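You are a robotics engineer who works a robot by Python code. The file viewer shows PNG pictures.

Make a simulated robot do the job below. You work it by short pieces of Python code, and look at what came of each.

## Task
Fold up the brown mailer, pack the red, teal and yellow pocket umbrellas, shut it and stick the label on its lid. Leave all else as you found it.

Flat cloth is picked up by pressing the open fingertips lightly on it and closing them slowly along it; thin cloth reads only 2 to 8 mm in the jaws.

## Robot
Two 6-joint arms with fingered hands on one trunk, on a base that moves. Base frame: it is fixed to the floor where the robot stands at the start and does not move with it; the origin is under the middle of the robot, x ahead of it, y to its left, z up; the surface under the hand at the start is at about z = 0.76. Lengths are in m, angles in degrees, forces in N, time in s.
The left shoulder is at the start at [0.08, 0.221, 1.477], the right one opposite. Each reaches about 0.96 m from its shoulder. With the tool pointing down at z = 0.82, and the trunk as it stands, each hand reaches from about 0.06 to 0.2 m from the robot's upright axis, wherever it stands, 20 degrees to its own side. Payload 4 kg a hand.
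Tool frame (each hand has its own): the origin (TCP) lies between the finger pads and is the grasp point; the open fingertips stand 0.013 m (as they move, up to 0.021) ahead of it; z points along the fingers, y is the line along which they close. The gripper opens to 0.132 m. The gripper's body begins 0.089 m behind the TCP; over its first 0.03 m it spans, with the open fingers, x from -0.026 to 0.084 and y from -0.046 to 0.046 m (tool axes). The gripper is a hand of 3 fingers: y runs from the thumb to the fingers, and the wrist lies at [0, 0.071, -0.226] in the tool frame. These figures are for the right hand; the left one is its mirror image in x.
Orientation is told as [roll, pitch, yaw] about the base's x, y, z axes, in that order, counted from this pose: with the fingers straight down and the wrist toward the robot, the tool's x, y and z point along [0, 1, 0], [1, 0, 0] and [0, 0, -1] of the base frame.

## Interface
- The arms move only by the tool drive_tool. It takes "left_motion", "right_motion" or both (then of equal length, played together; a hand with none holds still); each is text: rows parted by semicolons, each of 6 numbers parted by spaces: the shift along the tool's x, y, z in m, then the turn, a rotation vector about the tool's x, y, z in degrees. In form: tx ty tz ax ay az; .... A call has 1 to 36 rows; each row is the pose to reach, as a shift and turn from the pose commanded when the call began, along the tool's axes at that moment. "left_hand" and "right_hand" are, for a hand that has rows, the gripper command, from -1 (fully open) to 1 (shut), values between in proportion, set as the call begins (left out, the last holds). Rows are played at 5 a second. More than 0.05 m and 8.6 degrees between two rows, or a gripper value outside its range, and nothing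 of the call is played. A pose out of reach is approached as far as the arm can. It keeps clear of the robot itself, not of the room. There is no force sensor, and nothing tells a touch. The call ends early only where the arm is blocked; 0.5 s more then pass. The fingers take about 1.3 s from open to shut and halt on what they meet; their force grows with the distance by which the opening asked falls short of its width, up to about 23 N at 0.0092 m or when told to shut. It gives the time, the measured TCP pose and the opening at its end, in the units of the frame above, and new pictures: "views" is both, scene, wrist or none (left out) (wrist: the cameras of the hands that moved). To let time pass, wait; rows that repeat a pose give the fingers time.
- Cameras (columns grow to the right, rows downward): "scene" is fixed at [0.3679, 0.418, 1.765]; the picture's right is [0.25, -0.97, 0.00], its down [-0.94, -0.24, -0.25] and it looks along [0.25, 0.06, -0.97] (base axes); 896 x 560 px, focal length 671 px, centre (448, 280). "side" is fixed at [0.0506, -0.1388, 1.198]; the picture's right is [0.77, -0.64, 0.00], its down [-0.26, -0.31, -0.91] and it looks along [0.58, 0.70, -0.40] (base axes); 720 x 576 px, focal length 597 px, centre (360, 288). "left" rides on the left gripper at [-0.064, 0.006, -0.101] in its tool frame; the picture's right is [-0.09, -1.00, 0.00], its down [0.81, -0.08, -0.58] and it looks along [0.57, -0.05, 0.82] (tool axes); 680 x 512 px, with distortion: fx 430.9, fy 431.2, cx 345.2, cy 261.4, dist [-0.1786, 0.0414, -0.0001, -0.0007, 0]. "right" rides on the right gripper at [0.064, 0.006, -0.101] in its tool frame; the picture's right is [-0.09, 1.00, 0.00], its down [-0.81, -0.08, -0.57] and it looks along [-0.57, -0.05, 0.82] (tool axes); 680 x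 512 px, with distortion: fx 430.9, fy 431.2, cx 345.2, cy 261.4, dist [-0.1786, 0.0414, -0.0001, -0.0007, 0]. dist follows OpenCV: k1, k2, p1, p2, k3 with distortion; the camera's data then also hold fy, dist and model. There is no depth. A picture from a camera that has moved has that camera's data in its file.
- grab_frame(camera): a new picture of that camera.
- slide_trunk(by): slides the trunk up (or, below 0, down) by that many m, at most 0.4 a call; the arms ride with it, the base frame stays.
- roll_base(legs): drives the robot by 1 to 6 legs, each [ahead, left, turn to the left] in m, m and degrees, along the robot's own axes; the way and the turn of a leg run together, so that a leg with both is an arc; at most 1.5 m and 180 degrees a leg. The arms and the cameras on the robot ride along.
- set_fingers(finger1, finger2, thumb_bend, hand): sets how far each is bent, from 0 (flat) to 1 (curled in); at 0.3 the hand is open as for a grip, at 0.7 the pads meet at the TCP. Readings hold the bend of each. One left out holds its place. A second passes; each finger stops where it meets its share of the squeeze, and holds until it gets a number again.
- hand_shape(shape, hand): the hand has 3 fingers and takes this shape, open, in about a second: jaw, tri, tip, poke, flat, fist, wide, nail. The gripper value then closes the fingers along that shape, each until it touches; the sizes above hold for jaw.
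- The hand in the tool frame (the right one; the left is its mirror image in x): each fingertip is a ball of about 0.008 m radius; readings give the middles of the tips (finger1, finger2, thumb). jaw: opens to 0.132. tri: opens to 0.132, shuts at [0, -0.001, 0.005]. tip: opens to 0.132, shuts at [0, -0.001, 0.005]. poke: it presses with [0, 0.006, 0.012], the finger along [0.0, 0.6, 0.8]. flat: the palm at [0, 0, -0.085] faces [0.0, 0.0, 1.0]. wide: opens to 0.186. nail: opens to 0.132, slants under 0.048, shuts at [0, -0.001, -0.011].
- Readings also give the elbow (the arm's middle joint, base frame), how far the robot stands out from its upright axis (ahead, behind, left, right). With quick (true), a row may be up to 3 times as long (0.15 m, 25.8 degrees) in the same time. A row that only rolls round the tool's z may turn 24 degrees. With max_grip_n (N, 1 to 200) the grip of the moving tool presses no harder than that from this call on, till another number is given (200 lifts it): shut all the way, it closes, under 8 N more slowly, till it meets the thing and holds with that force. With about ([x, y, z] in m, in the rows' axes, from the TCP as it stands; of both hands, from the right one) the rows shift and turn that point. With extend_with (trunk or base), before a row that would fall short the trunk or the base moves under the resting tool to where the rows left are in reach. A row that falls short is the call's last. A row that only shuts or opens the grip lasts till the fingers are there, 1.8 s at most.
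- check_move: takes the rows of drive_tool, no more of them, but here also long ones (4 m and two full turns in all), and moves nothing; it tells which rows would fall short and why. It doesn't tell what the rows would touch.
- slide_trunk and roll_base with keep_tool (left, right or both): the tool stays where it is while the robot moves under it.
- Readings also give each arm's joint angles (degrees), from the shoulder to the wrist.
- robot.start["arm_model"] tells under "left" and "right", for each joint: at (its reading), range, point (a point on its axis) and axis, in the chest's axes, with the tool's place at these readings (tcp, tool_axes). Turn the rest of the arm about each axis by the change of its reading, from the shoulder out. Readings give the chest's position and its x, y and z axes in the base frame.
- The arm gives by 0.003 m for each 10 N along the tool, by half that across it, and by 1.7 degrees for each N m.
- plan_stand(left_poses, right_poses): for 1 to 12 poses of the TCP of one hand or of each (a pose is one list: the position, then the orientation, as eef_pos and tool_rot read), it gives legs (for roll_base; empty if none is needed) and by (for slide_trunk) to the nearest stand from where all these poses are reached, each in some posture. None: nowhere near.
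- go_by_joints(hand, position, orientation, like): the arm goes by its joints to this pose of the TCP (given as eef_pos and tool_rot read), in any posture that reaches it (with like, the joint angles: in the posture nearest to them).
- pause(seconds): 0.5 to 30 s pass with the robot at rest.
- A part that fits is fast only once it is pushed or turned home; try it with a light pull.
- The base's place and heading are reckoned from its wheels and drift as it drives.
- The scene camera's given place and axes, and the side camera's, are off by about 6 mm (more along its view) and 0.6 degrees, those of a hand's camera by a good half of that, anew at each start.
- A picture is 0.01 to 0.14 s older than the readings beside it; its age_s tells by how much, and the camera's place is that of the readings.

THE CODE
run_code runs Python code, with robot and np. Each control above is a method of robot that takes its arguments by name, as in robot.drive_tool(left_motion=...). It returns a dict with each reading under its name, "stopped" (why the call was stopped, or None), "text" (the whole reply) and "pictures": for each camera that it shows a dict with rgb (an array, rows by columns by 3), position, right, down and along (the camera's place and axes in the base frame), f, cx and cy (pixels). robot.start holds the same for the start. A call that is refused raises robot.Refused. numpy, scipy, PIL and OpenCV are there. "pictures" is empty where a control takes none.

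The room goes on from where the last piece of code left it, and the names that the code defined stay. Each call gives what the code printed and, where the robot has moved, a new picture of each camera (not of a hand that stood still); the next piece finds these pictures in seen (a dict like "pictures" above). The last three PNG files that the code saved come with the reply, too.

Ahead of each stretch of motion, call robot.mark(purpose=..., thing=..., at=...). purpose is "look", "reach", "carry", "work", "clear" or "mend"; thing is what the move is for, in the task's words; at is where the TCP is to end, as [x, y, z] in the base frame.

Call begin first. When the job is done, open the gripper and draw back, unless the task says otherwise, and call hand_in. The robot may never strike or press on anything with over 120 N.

Request:
begin()

```text
The code runs in /workdir/runs/start0.
time: 0.0
left_eef_pos: [0.2529, 0.7401, 0.9392]
left_tool_rot: [-0.1, 0.0, -0.1]
left_finger_gap: 0.1318
left_shape: jaw
left_bend: [0.3, 0.3, 0.3]
left_fingertips: [[-0.0121, 0.0736, 0.0057], [0.0117, 0.0741, 0.0055], [-0.0001, -0.0752, 0.0046]]
left_joint angles: [65.0, 31.2, 0.0, 63.6, -38.1, -109.5, -73.3]
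left_elbow: [0.1776, 0.4246, 1.1767]
right_eef_pos: [0.5574, 0.1108, 0.9402]
right_tool_rot: [-0.2, 0.0, -0.1]
right_finger_gap: 0.1321
right_shape: jaw
right_bend: [0.3, 0.3, 0.3]
right_fingertips: [[0.0117, 0.0744, 0.005], [-0.0126, 0.0743, 0.0046], [-0.0002, -0.0749, 0.0043]]
right_joint angles: [-31.2, 47.9, 0.0, 34.0, 21.7, -115.7, 34.7]
right_elbow: [0.3401, -0.0636, 1.2522]
trunk travel left (down, up): [-0.73, 0.11]
robot x, y, heading: [0.0003, 0.0, 0.2]
stands out: [0.694, 0.29, 0.789, 0.316]
chest position: [0.003, 0.005, 1.4772]
chest axes: [[1.0, 0.0, -0.0025], [0.0, 1.0, -0.0023], [0.0025, 0.0023, 1.0]]
at 0 s; pictures: scene, right, left, side
```

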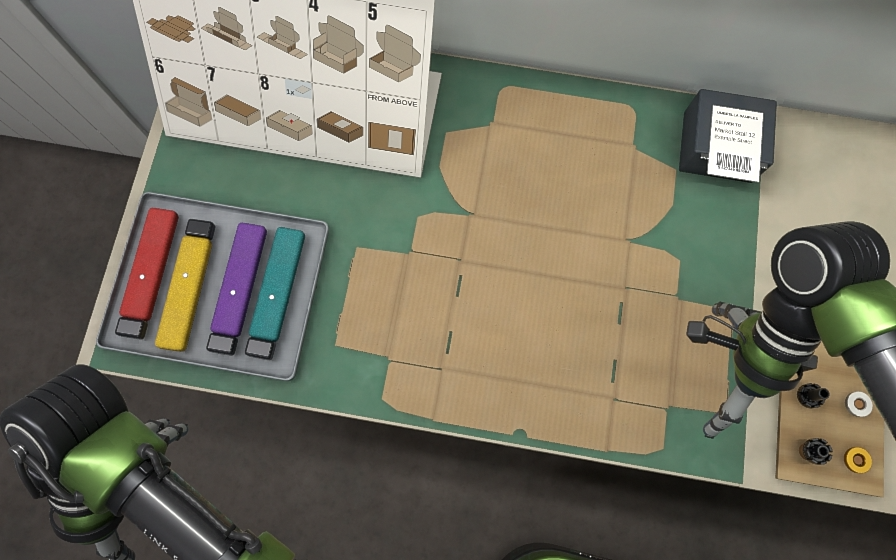

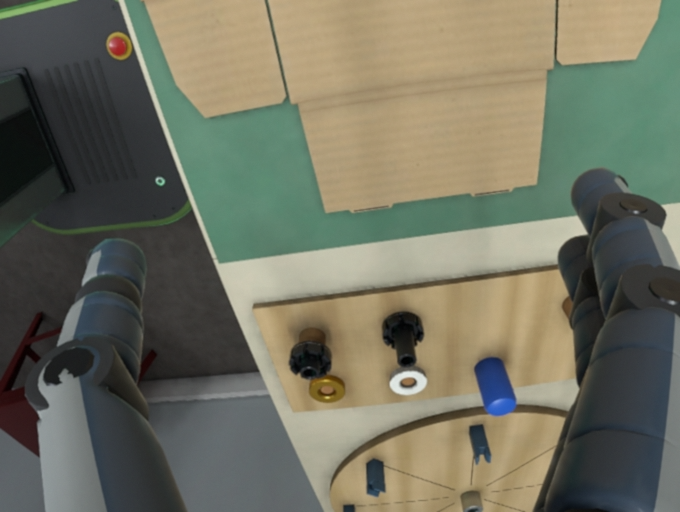

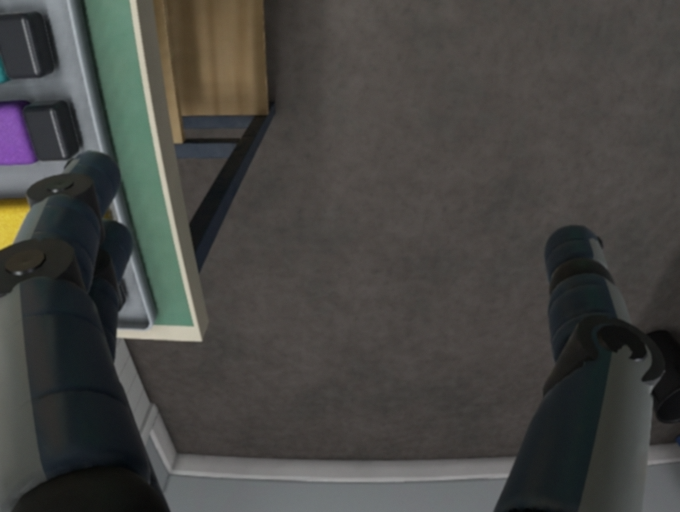

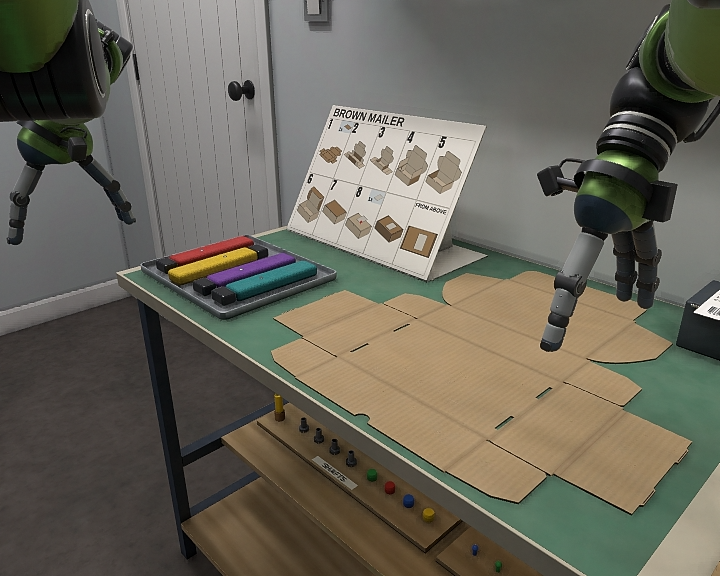

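```python
from PIL import Image
import cv2, json
S=robot.start
print(S.keys())
P=S['pictures']
for k,v in P.items():
    print(k,{a:(b if a!='rgb' else b.shape) for a,b in v.items()})
print(json.dumps(S['arm_model'],default=str))
def crop(img,box,s,name):
    im=Image.fromarray(img).crop(box); im=im.resize((int(im.width*s),int(im.height*s)),Image.LANCZOS); im.save(name)
crop(P['scene']['rgb'],(130,0,450,190),4,'a.png')
crop(P['side']['rgb'],(280,95,500,290),5,'b.png')
crop(P['scene']['rgb'],(320,70,790,470),2.6,'c.png')
```

```text
dict_keys(['stopped', 'text', 'time', 'left_eef_pos', 'left_tool_rot', 'left_finger_gap', 'left_shape', 'left_bend', 'left_fingertips', 'left_joint angles', 'left_elbow', 'right_eef_pos', 'right_tool_rot', 'right_finger_gap', 'right_shape', 'right_bend', 'right_fingertips', 'right_joint angles', 'right_elbow', 'trunk travel left (down, up)', 'robot x, y, heading', 'stands out', 'chest position', 'chest axes', 'pictures', 'arm_model'])
scene {'position': array([0.3679, 0.418 , 1.765 ]), 'right': array([ 0.2493, -0.9684,  0.    ]), 'down': array([-0.9365, -0.2411, -0.2547]), 'along': array([ 0.2467,  0.0635, -0.967 ]), 'f': 671.2, 'cx': 448.0, 'cy': 280.0, 'age_s': 0.052, 'rgb': (560, 896, 3)}
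right {'position': array([0.5615, 0.1763, 1.043 ]), 'right': array([ 9.957e-01, -9.270e-02, -2.000e-04]), 'down': array([-0.0757, -0.8141,  0.5758]), 'along': array([-0.0536, -0.5733, -0.8176]), 'f': 430.9, 'cx': 345.2, 'cy': 261.4, 'fy': 431.2, 'dist': array([-1.786e-01,  4.140e-02, -1.000e-04, -7.000e-04,  0.000e+00]), 'model': 'radial', 'age_s': 0.036, 'rgb': (512, 680, 3)}
left {'position': array([0.2593, 0.6765, 1.0383]), 'right': array([-0.9955, -0.0948,  0.0017]), 'down': array([-0.0767,  0.815 ,  0.5744]), 'along': array([-0.0559,  0.5717, -0.8185]), 'f': 430.9, 'cx': 345.2, 'cy': 261.4, 'fy': 431.2, 'dist': array([-1.786e-01,  4.140e-02, -1.000e-04, -7.000e-04,  0.000e+00]), 'model': 'radial', 'age_s': 0.019, 'rgb': (512, 680, 3)}
side {'position': array([ 0.0506, -0.1388,  1.198 ]), 'right': array([ 0.7689, -0.6393,  0.    ]), 'down': array([-0.2586, -0.311 , -0.9145]), 'along': array([ 0.5847,  0.7032, -0.4045]), 'f': 596.6, 'cx': 360.0, 'cy': 288.0, 'age_s': 0.033, 'rgb': (576, 720, 3)}
{"left": {"at": [64.99, 31.24, 0.0, 63.58, -38.08, -109.53, -73.32], "range": [[-107.0, 107.0], [-66.0, 124.0], [0.0, 0.0], [2.0, 147.0], [-164.0, 164.0], [-115.0, 115.0], [-172.0, 172.0]], "point": [[0.076, 0.2171, 0.1045], [0.0763, 0.2174, 0.0008], [0.1012, 0.2705, -0.0952], [0.173, 0.4237, -0.2994], [0.2205, 0.5255, -0.3276], [0.3184, 0.7355, -0.3073], [0.2737, 0.7356, -0.3612]], "axis": [[-0.0025, -0.0023, 1.0], [0.9062, -0.4228, 0.0013], [0.0, 0.0, 0.0], [0.9062, -0.4228, 0.0013], [-0.4211, -0.9028, -0.0873], [0.7368, -0.2844, -0.6133], [0.6393, -0.0021, 0.769]], "slides": [false, false, false, false, false, false, false], "tcp": [0.2488, 0.7362, -0.5333], "tool_axes": [[-0.0008, 1.0, 0.0035], [1.0, 0.0008, 0.0046], [0.0046, 0.0035, -1.0]]}, "right": {"at": [-31.25, 47.88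, 0.0, 33.98, 21.73, -115.73, 34.73], "range": [[-107.0, 107.0], [-66.0, 124.0], [0.0, 0.0], [2.0, 147.0], [-164.0, 164.0], [-115.0, 115.0], [-172.0, 172.0]], "point": [[0.076, -0.2245, 0.1034], [0.0763, -0.2243, -0.0002], [0.1478, -0.1808, -0.0754], [0.3364, -0.0663, -0.2225], [0.4246, -0.0128, -0.2753], [0.6215, 0.1067, -0.3074], [0.5767, 0.1069, -0.3612]], "axis": [[0.0025, 0.0023, -1.0], [0.5187, -0.8549, -0.0007], [0.0, 0.0, 0.0], [0.5187, -0.8549, -0.0007], [0.8467, 0.5138, -0.1383], [0.438, -0.8205, -0.3674], [-0.6398, 0.0026, -0.7685]], "slides": [false, false, false, false, false, false, false], "tcp": [0.5516, 0.1075, -0.5333], "tool_axes": [[-0.0001, 1.0, 0.0034], [1.0, 0.0001, 0.0039], [0.0039, 0.0034, -1.0]]}}
at 0 s; pictures: a.png, b.png, c.png
```

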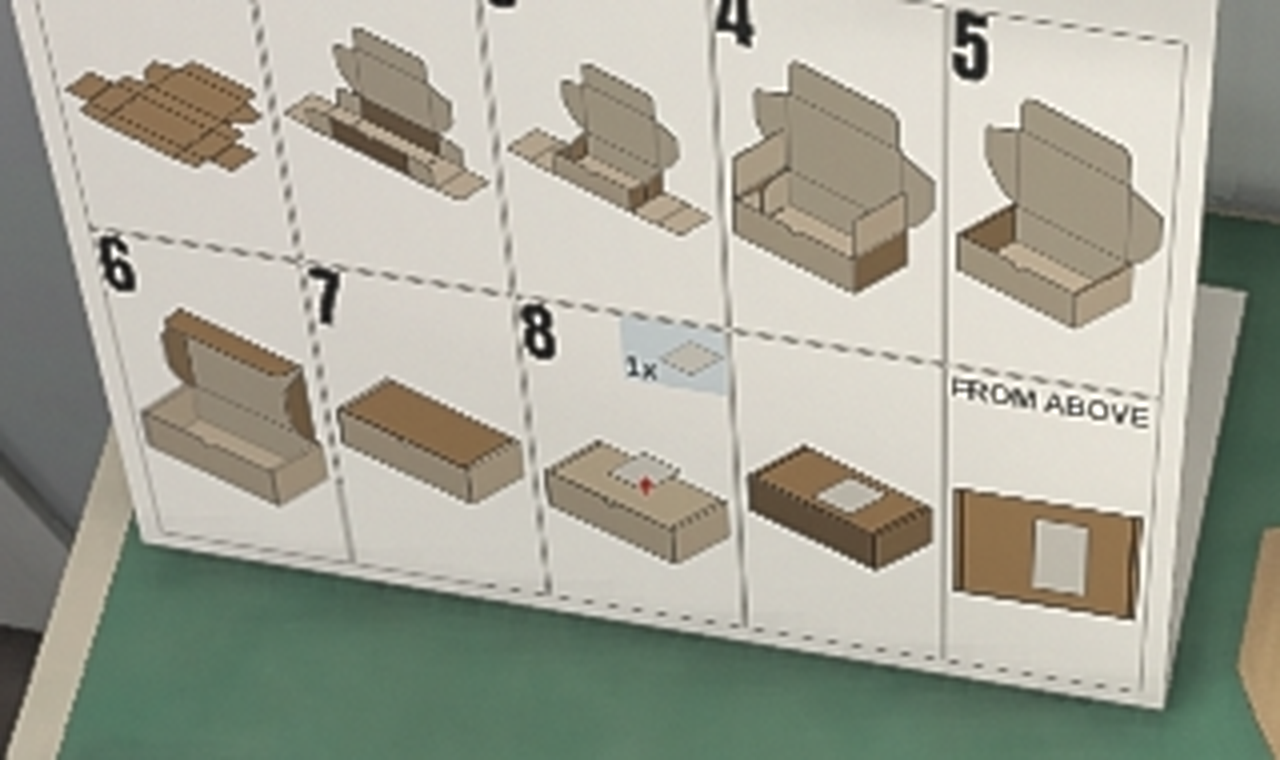

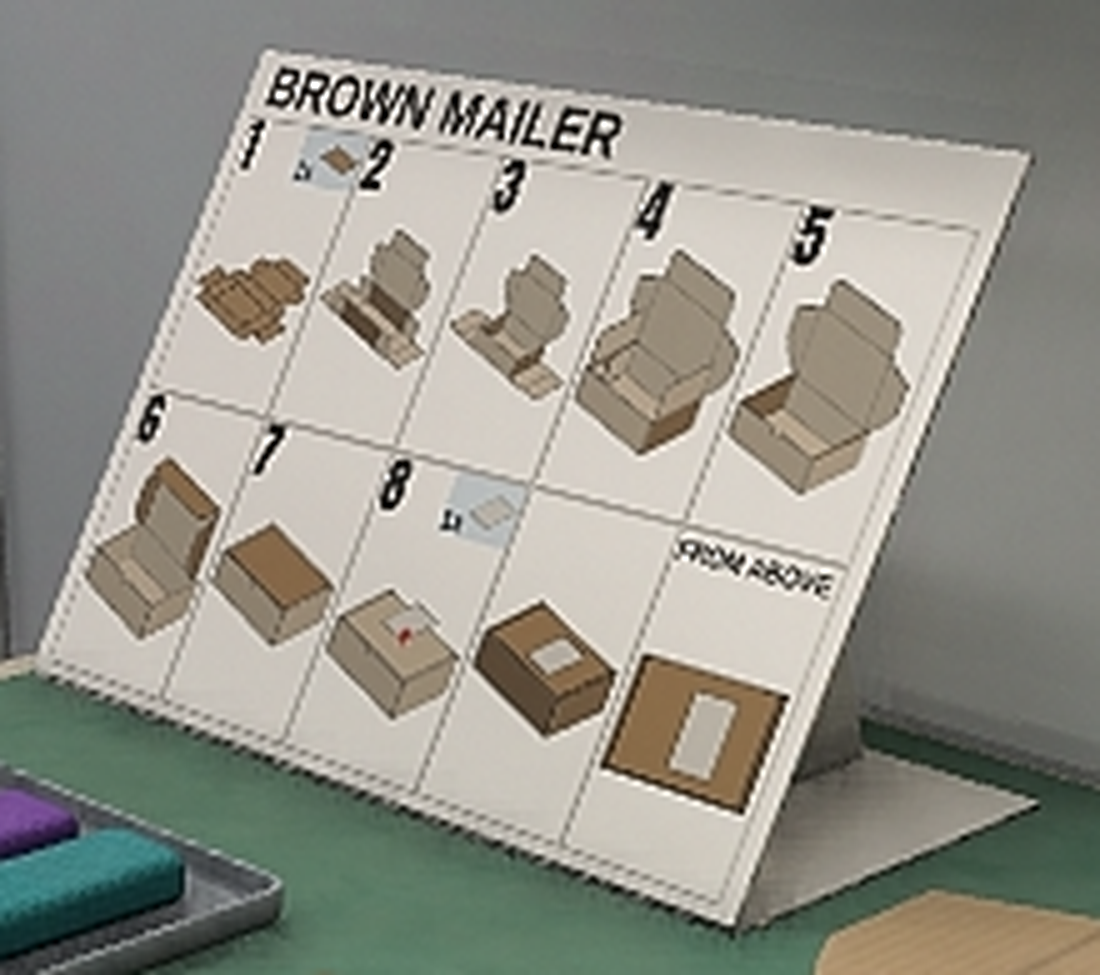

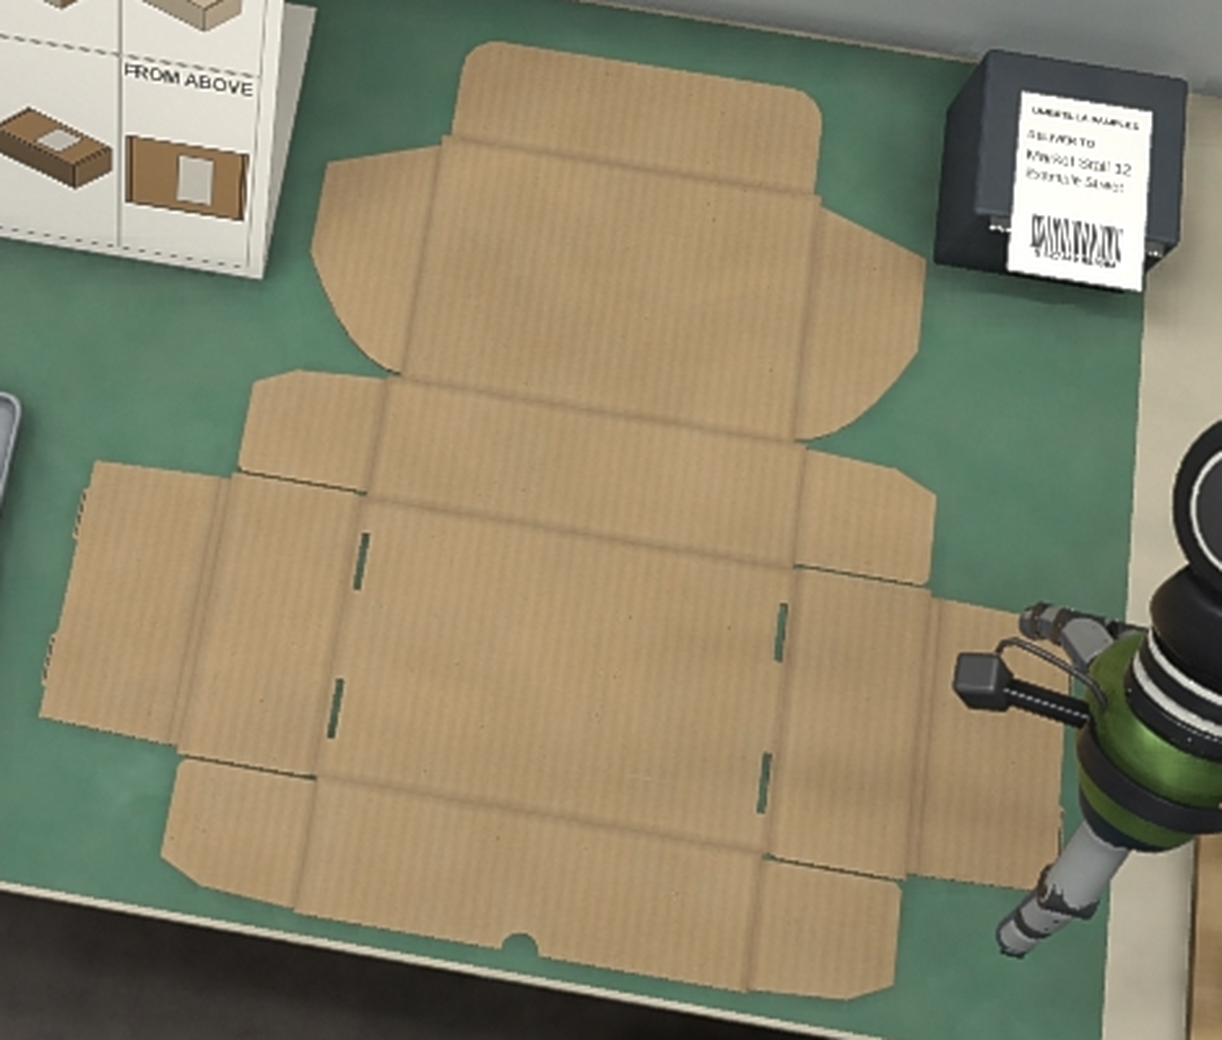

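```python
def proj(cam,X):
    X=np.asarray(X,float); d=X-cam['position']
    x=d@cam['right']; y=d@cam['down']; z=d@cam['along']
    x=x/z; y=y/z
    if 'dist' in cam:
        k1,k2,p1,p2,k3=cam['dist']; r2=x*x+y*y; f=1+k1*r2+k2*r2*r2+k3*r2**3
        x,y=x*f+2*p1*x*y+p2*(r2+2*x*x), y*f+p1*(r2+2*y*y)+2*p2*x*y
    return np.stack([cam['cx']+cam['f']*x, cam['cy']+cam.get('fy',cam['f'])*y],-1)
def ray(cam,u,v):
    if 'dist' in cam:
        K=np.array([[cam['f'],0,cam['cx']],[0,cam['fy'],cam['cy']],[0,0,1]])
        x,y=cv2.undistortPointsIter(np.array([[[u,v]]],float),K,np.array(cam['dist']),None,None,(3,50,1e-9))[0,0]
    else:
        x=(u-cam['cx'])/cam['f']; y=(v-cam['cy'])/cam['f']
    d=cam['along']+x*cam['right']+y*cam['down']
    return np.array(cam['position']),d/np.linalg.norm(d)
def onz(cam,u,v,z):
    o,d=ray(cam,u,v); return o+d*(z-o[2])/d[2]
def tri(obs):
    A=np.zeros((3,3));b=np.zeros(3)
    rs=[ray(c,u,v) for c,u,v in obs]
    for o,d in rs:
        M=np.eye(3)-np.outer(d,d);A+=M;b+=M@o
    X=np.linalg.solve(A,b)
    return X,[np.linalg.norm(np.cross(X-o,d)) for o,d in rs]
def ortho(cam,z,x0,x1,y0,y1,res=0.0007,grid=True):
    xs=np.arange(x1,x0,-res); ys=np.arange(y1,y0,-res)
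    X,Y=np.meshgrid(xs,ys,indexing='ij')
    uv=proj(cam,np.stack([X,Y,np.full_like(X,z)],-1)).astype(np.float32)
    im=cv2.remap(cam['rgb'],uv[...,0],uv[...,1],cv2.INTER_CUBIC)
    if grid:
        for x in np.arange(np.ceil(x0*20)/20,x1,0.05):
            r=int(round((x1-x)/res)); cv2.line(im,(0,r),(12,r),(255,255,0),1); cv2.putText(im,'%.2f'%x,(14,r+4),0,0.4,(255,255,0),1)
        for y in np.arange(np.ceil(y0*20)/20,y1,0.05):
            c=int(round((y1-y)/res)); cv2.line(im,(c,0),(c,12),(255,255,0),1); cv2.putText(im,'%.2f'%y,(c-14,24),0,0.4,(255,255,0),1)
    return im
Image.fromarray(ortho(P['scene'],0.762,0.35,1.05,-0.05,0.85)).save('a.png')
Image.fromarray(ortho(P['side'],0.762,0.35,1.05,-0.05,0.85)).save('b.png')
Image.fromarray(ortho(P['right'],0.762,0.35,1.05,-0.05,0.85)).save('c.png')
for a,b in [((459.5,286),(402,327.5)),((448.5,342.5),(359.5,348)),((620.5,313),(544,393.5)),((613.7,371),(504.5,422.5)),((520,429),(366,414))]:
    print(tri([(P['scene'],*a),(P['side'],*b)]))
```

```text
(array([0.62435168, 0.45977882, 0.76353854]), [np.float64(0.007213398227684576), np.float64(0.007213398227684544)])
(array([0.5349594 , 0.45502398, 0.76173272]), [np.float64(0.006537591501970129), np.float64(0.006537591501970113)])
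(array([0.64320766, 0.21160494, 0.76129681]), [np.float64(0.005598155172925444), np.float64(0.005598155172925503)])
(array([0.55359855, 0.20526242, 0.7621122 ]), [np.float64(0.005709719565198089), np.float64(0.005709719565198072)])
(array([0.43660713, 0.32276125, 0.76343273]), [np.float64(0.005632705139584565), np.float64(0.005632705139584586)])
at 0 s; pictures: a.png, b.png, c.png
```

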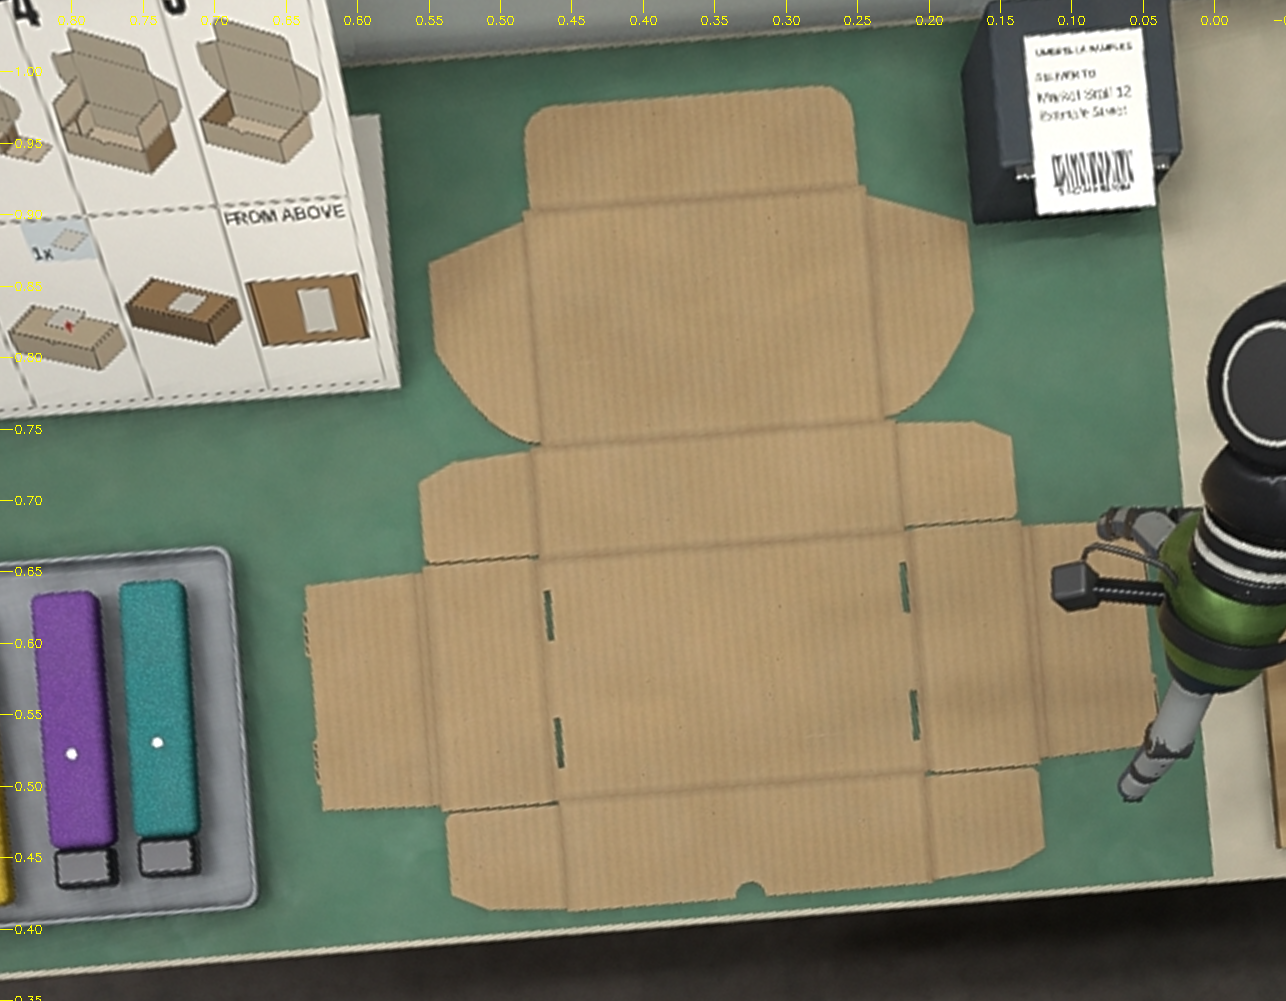

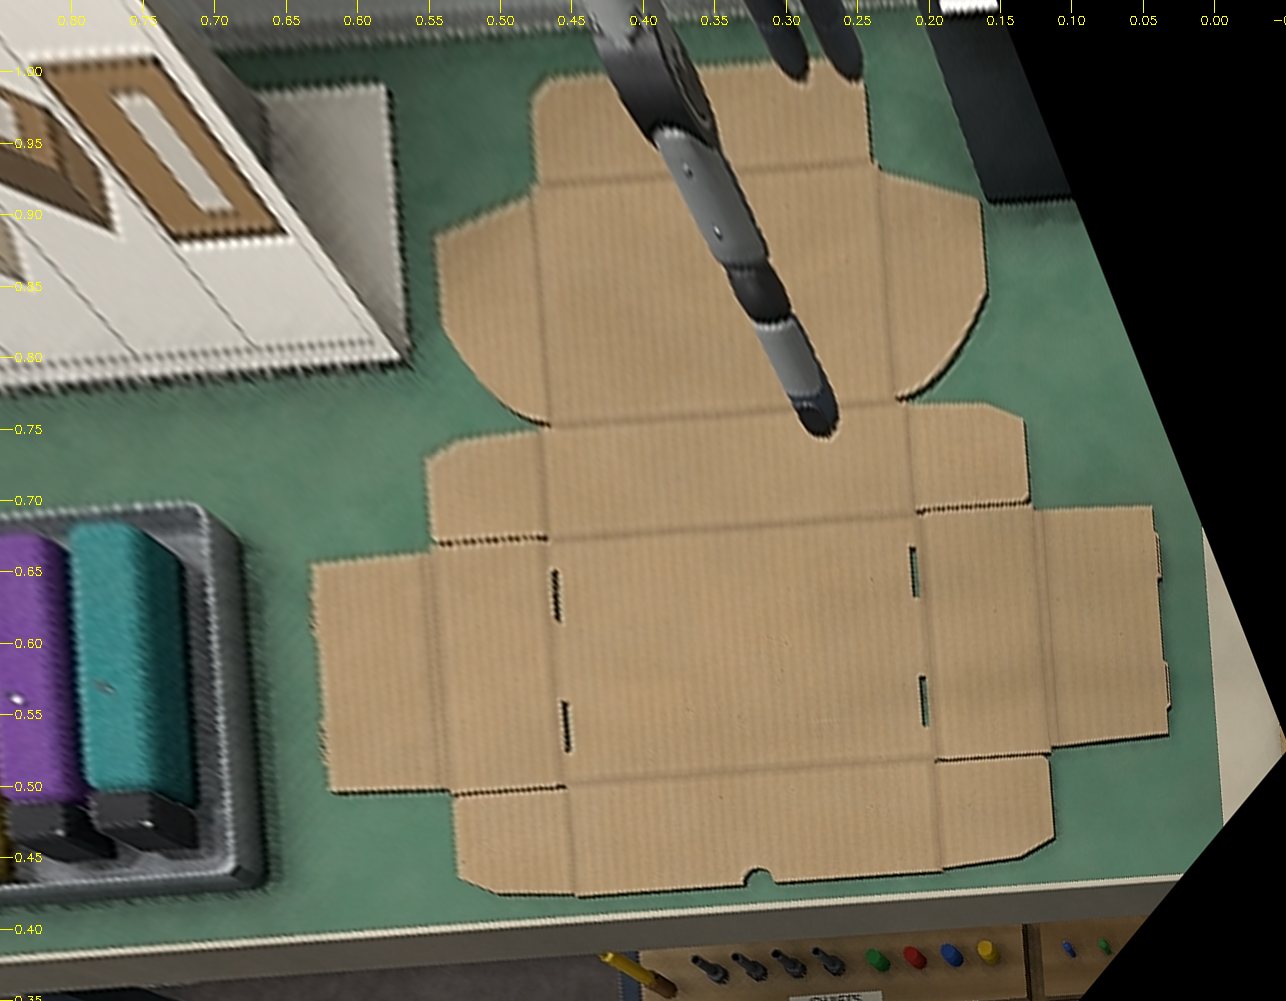

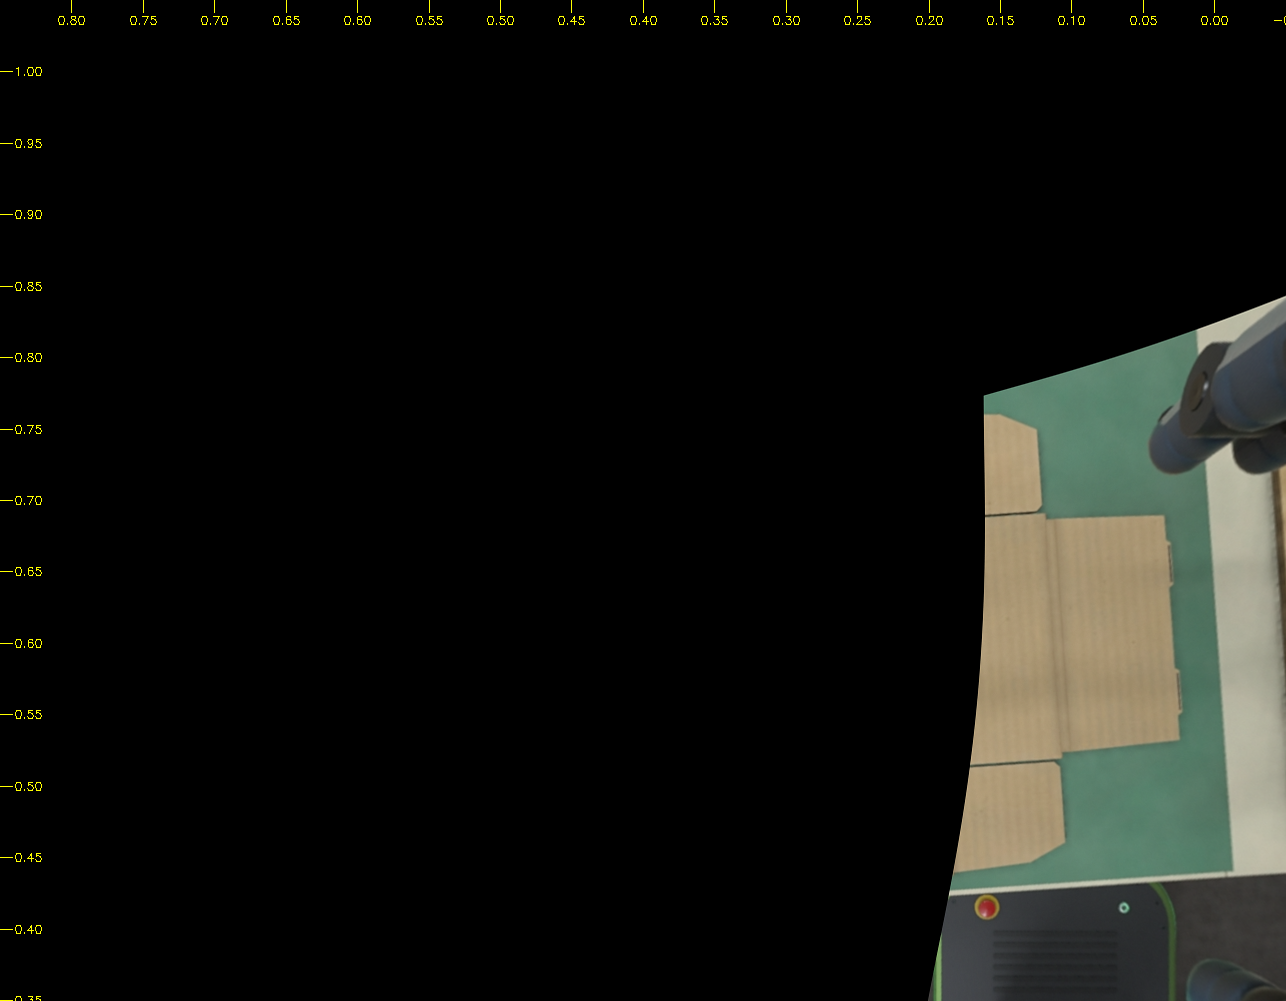

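```python
crop(P['side']['rgb'],(400,340,720,530),4.5,'a.png')
crop(P['side']['rgb'],(255,255,555,450),4.5,'b.png')
crop(P['right']['rgb'],(130,0,680,290),2.6,'c.png')
```

```text
at 0 s; pictures: a.png, b.png, c.png
```

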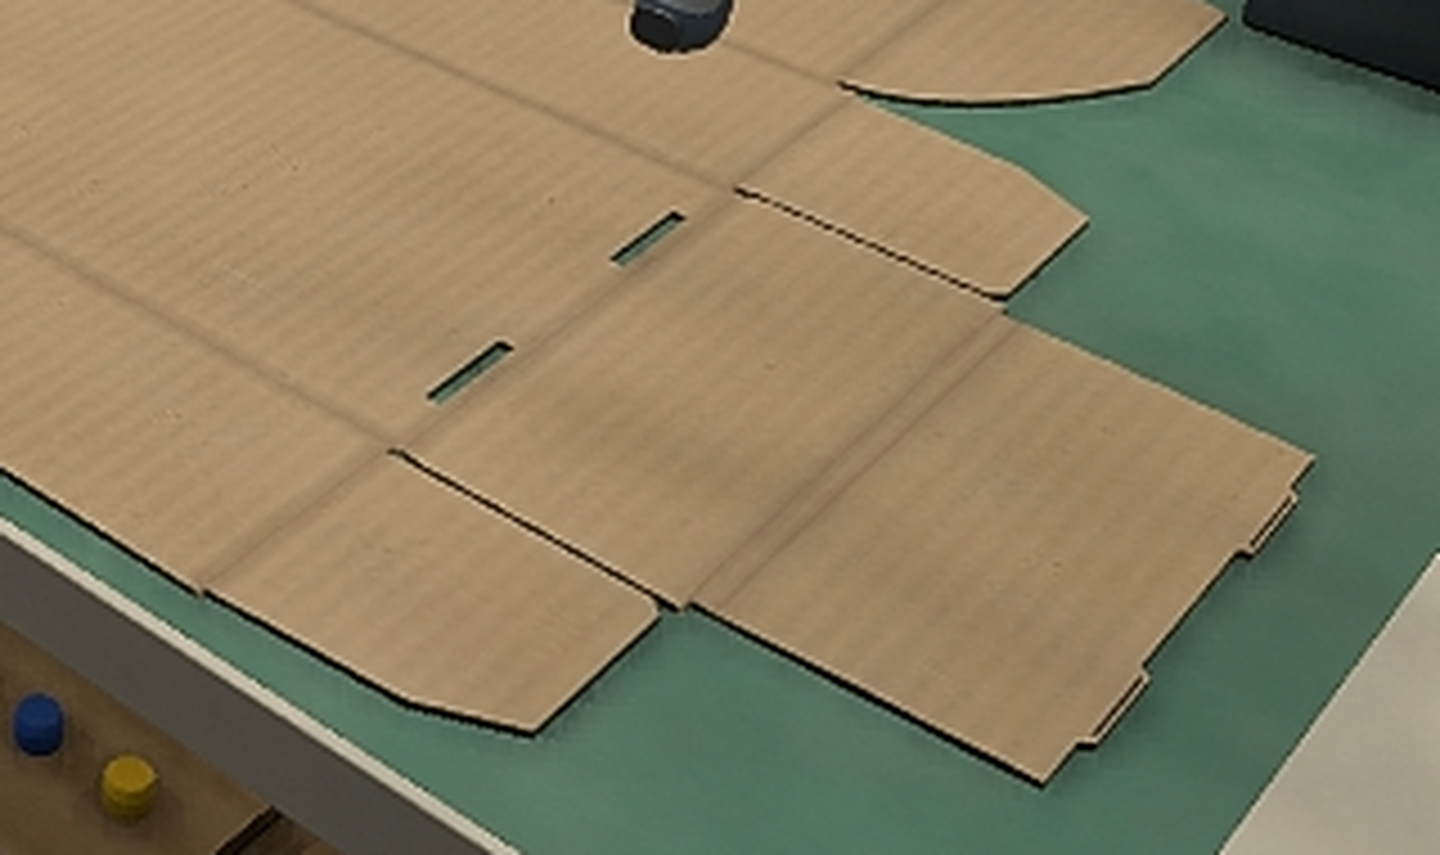

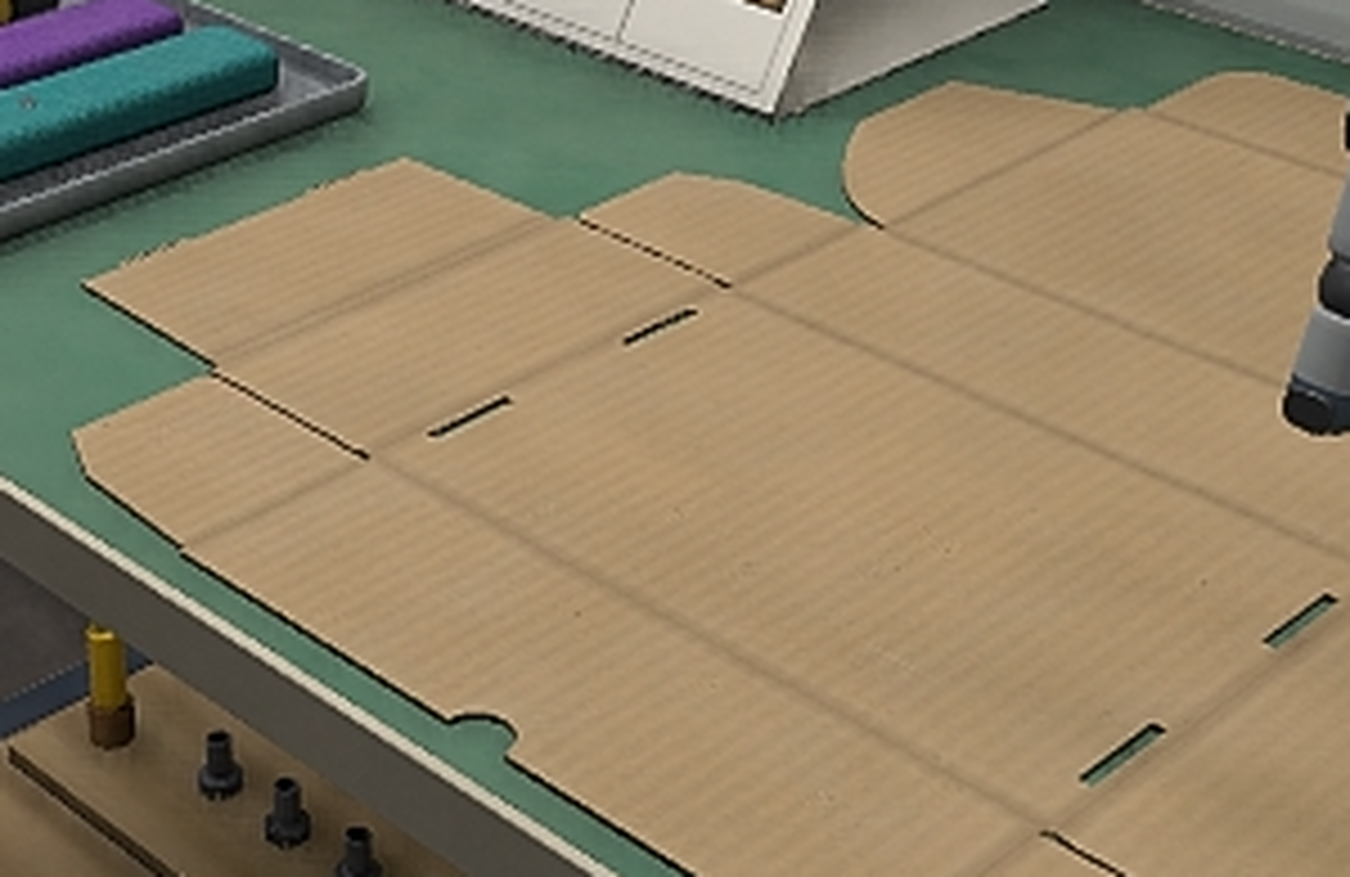

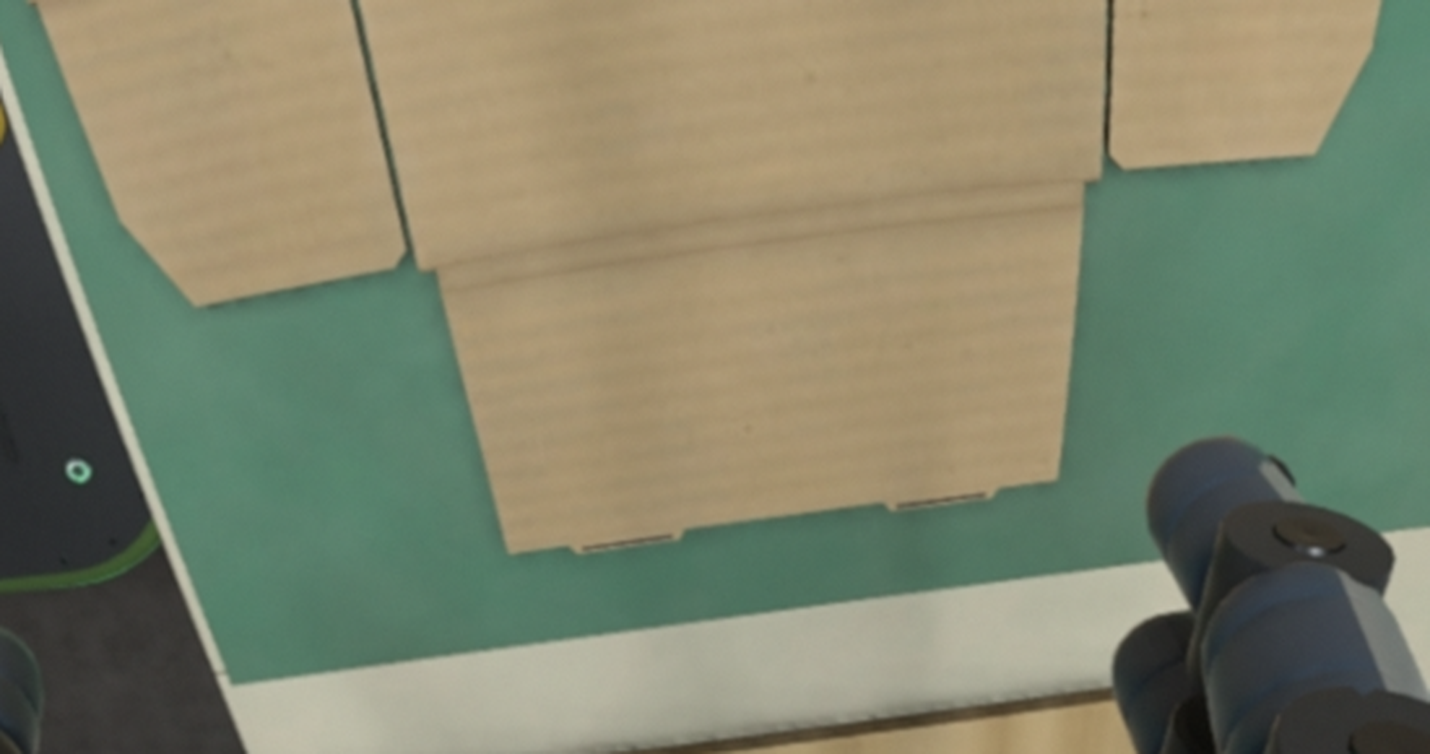

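```python
from PIL import ImageDraw
def zoom(img,box,s,name=None,step=10,pts=None):
    im=Image.fromarray(img).crop(box); im=im.resize((int(im.width*s),int(im.height*s)),Image.BICUBIC)
    d=ImageDraw.Draw(im)
    if step:
        for u in range(-(-box[0]//step)*step,box[2],step):
            x=(u-box[0])*s; d.line([(x,0),(x,6)],fill=(255,255,0))
            if u%(2*step)==0: d.text((x-8,8),str(u),fill=(255,255,0))
        for v in range(-(-box[1]//step)*step,box[3],step):
            y=(v-box[1])*s; d.line([(0,y),(6,y)],fill=(255,255,0))
            if v%(2*step)==0: d.text((8,y-5),str(v),fill=(255,255,0))
    if pts is not None:
        for u,v in pts:
            x=(u-box[0])*s;y=(v-box[1])*s; d.line([(x-4,y),(x+4,y)],fill=(255,0,0)); d.line([(x,y-4),(x,y+4)],fill=(255,0,0))
    if name: im.save(name)
    return im
zoom(P['scene']['rgb'],(560,220,760,470),5,'a.png')
zoom(P['scene']['rgb'],(325,200,555,445),5,'b.png')
zoom(P['scene']['rgb'],(430,75,690,250),5,'c.png')
```

```text
at 0 s; pictures: a.png, b.png, c.png
```

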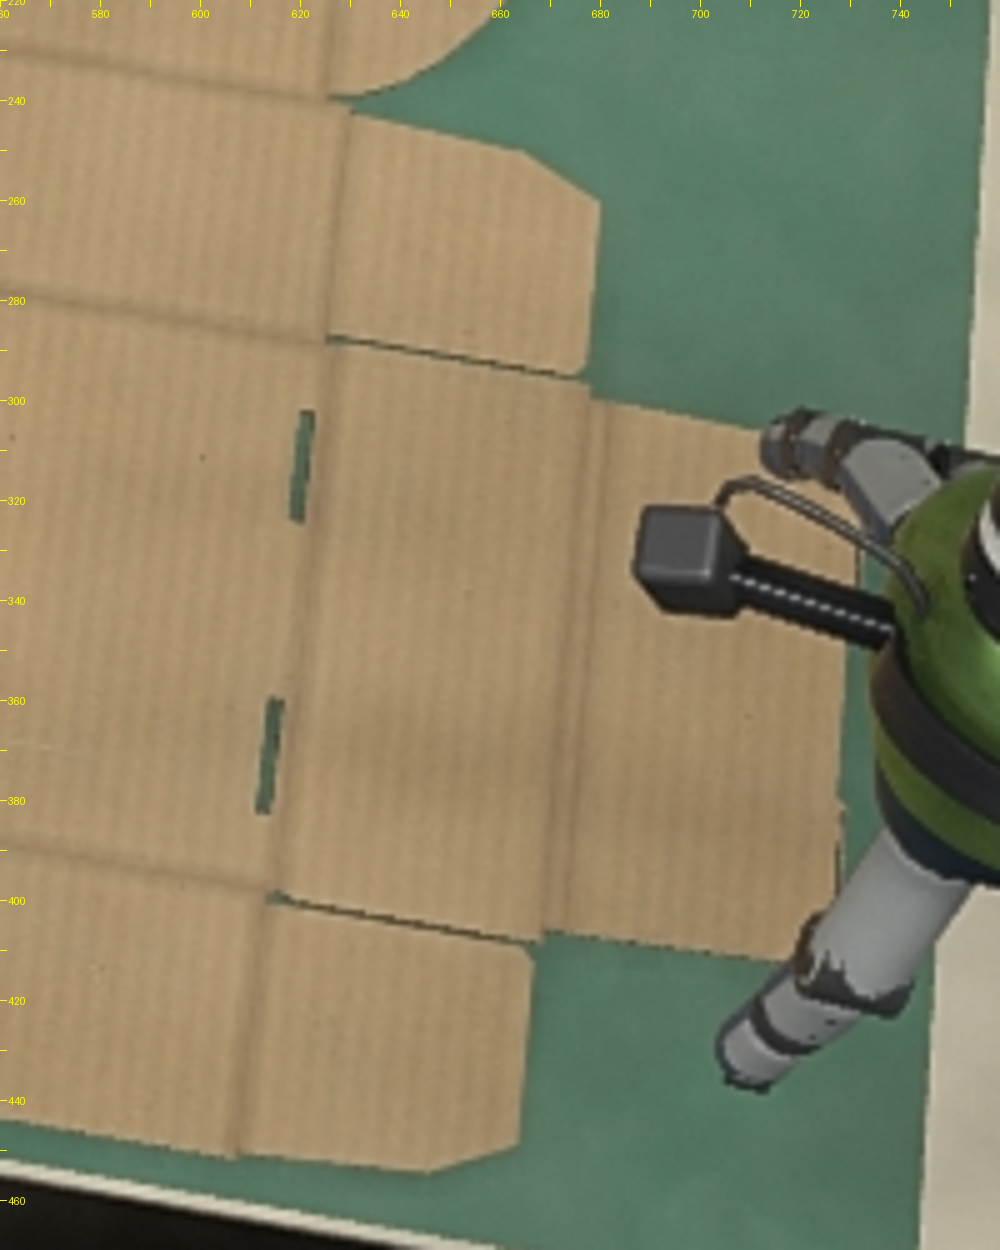

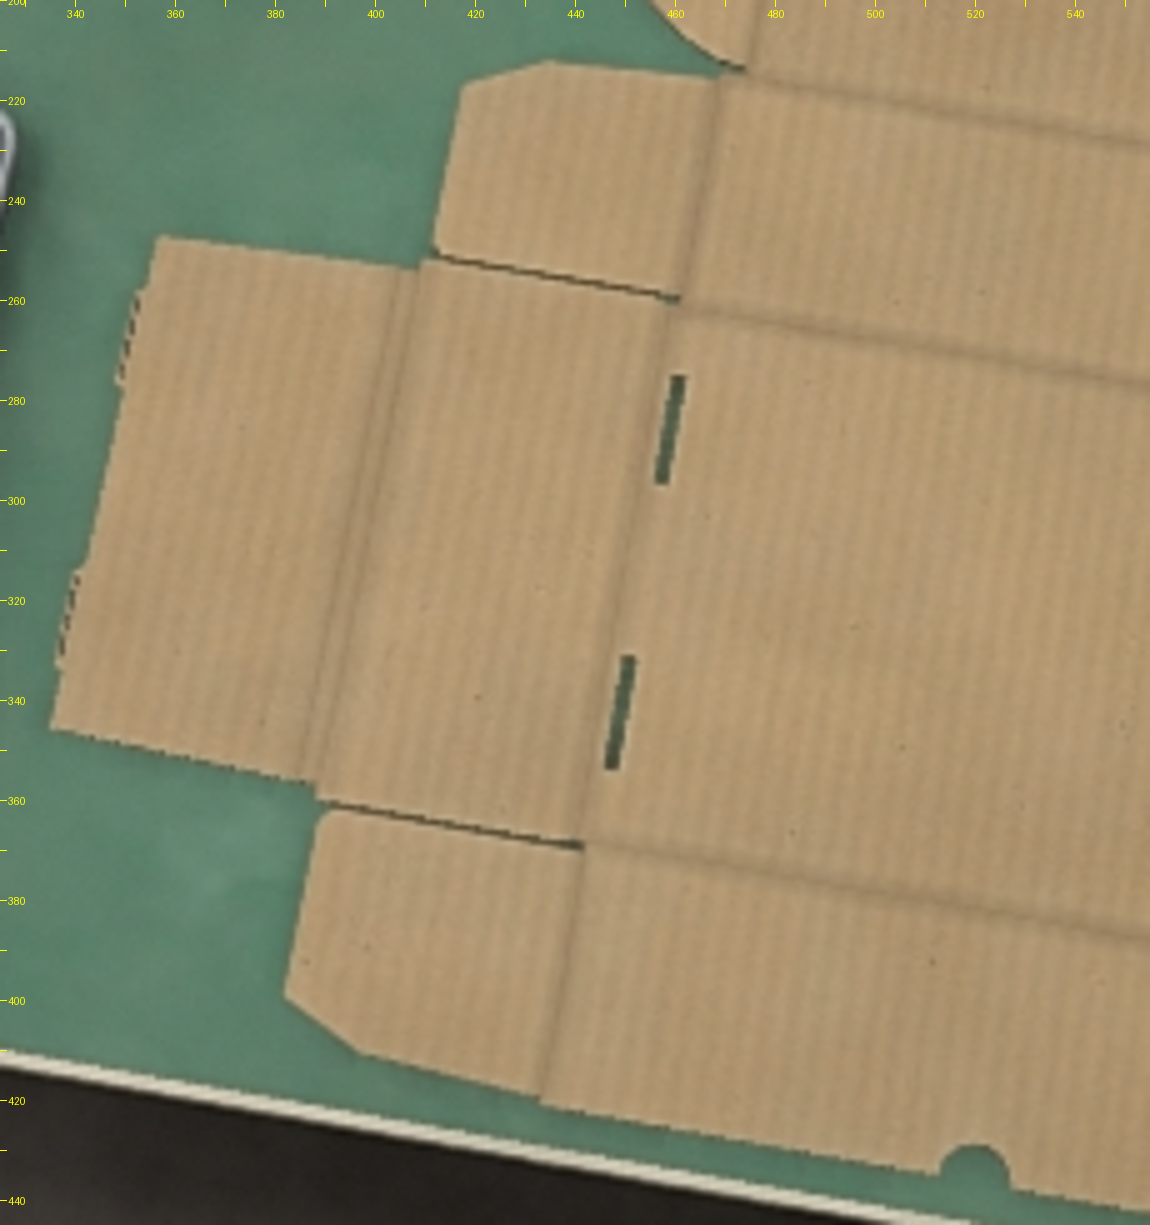

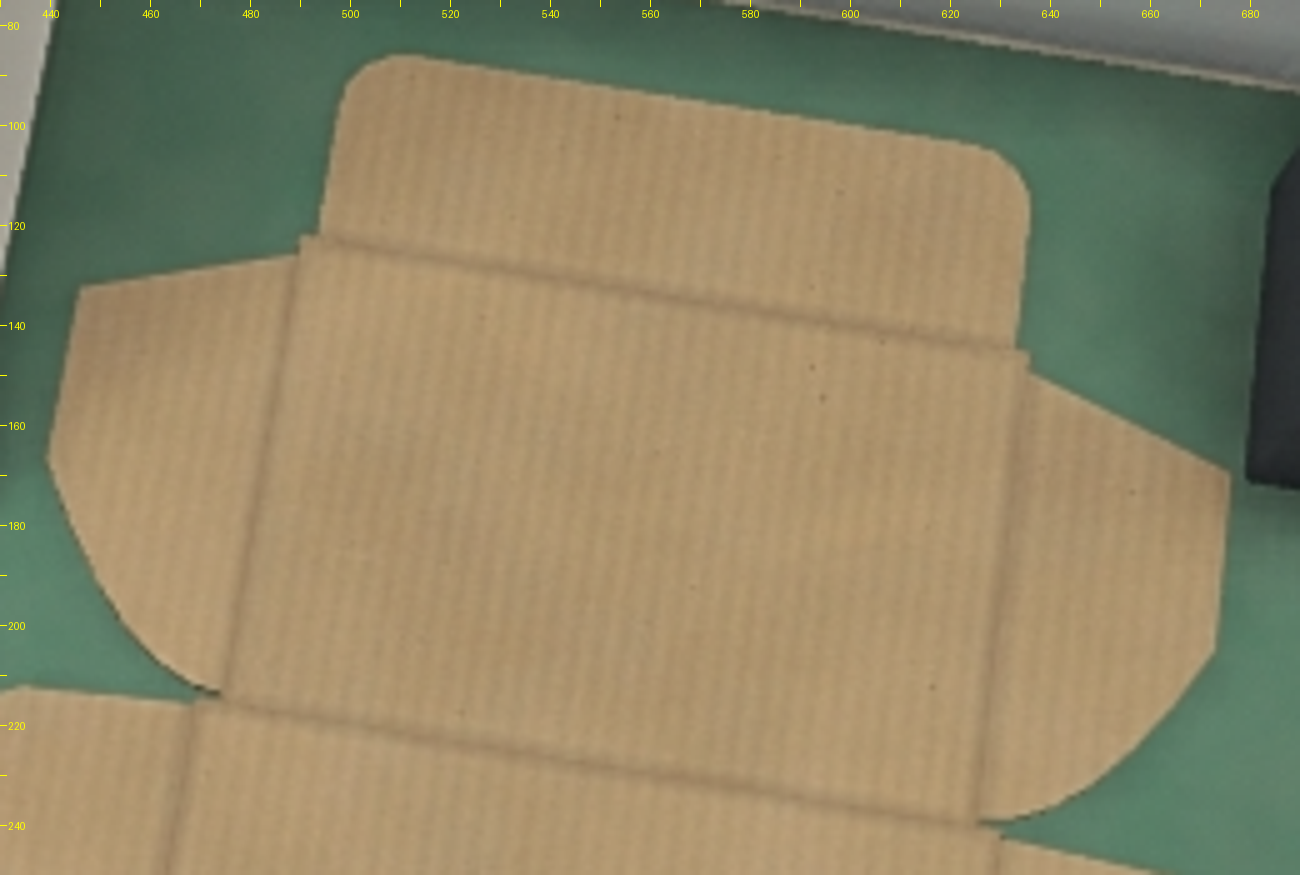

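```python
zoom(P['side']['rgb'],(430,250,720,400),5,'a.png')
fr=np.array(S['right_eef_pos']); fl=np.array(S['left_eef_pos'])
from scipy.spatial.transform import Rotation as Rot
R0=np.array([[0,1,0],[1,0,0],[0,0,-1.]]).T
def rpy2R(rpy): return Rot.from_euler('xyz',rpy,degrees=True).as_matrix()@R0
def R2rpy(R): return Rot.from_matrix(R@R0.T).as_euler('xyz',degrees=True)
def tips(st,h): return np.array(st[h+'_eef_pos'])+np.array(st[h+'_fingertips'])@rpy2R(st[h+'_tool_rot']).T
T=np.vstack([tips(S,'left'),tips(S,'right')])
for c in P: print(c,proj(P[c],T).round(1))
im=Image.new('RGB',(1500,1000))
im.paste(zoom(P['side']['rgb'],(0,110,150,260),5,pts=proj(P['side'],T)),(0,0))
im.paste(zoom(P['side']['rgb'],(525,160,675,360),5,pts=proj(P['side'],T)),(750,0))
im.save('b.png')
im=Image.new('RGB',(1360,1024))
im.paste(zoom(P['right']['rgb'],(0,0,680,512),1,pts=proj(P['right'],T[3:]),step=0),(0,0))
im.paste(zoom(P['left']['rgb'],(0,0,680,512),1,pts=proj(P['left'],T[:3]),step=0),(680,0))
im.paste(zoom(P['scene']['rgb'],(80,400,210,500),5,pts=proj(P['scene'],T)),(0,512))
im.paste(zoom(P['scene']['rgb'],(670,280,840,450),3,pts=proj(P['scene'],T)),(680,512))
im.save('c.png')
```

```text
scene [[191.9 425.1]
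 [173.5 419.7]
 [137.4 549.6]
 [726.4 308.1]
 [745.7 312.8]
 [718.1 427.4]]
right [[1386.1 2070.6]
 [1235.3 1860. ]
 [2950.4 3219.2]
 [ 604.4  180.1]
 [ 587.7  250.6]
 [ 115.9  254.1]]
left [[  87.   177.1]
 [ 102.1  248.3]
 [ 586.9  256.7]
 [1132.3 1598.4]
 [1027.5 1471.7]
 [ 671.6 1305.7]]
side [[127.6 220.7]
 [122.1 216.9]
 [ 13.4 239.2]
 [625.2 296.4]
 [647.7 303.6]
 [552.8 344.3]]
at 0 s; pictures: a.png, b.png, c.png
```

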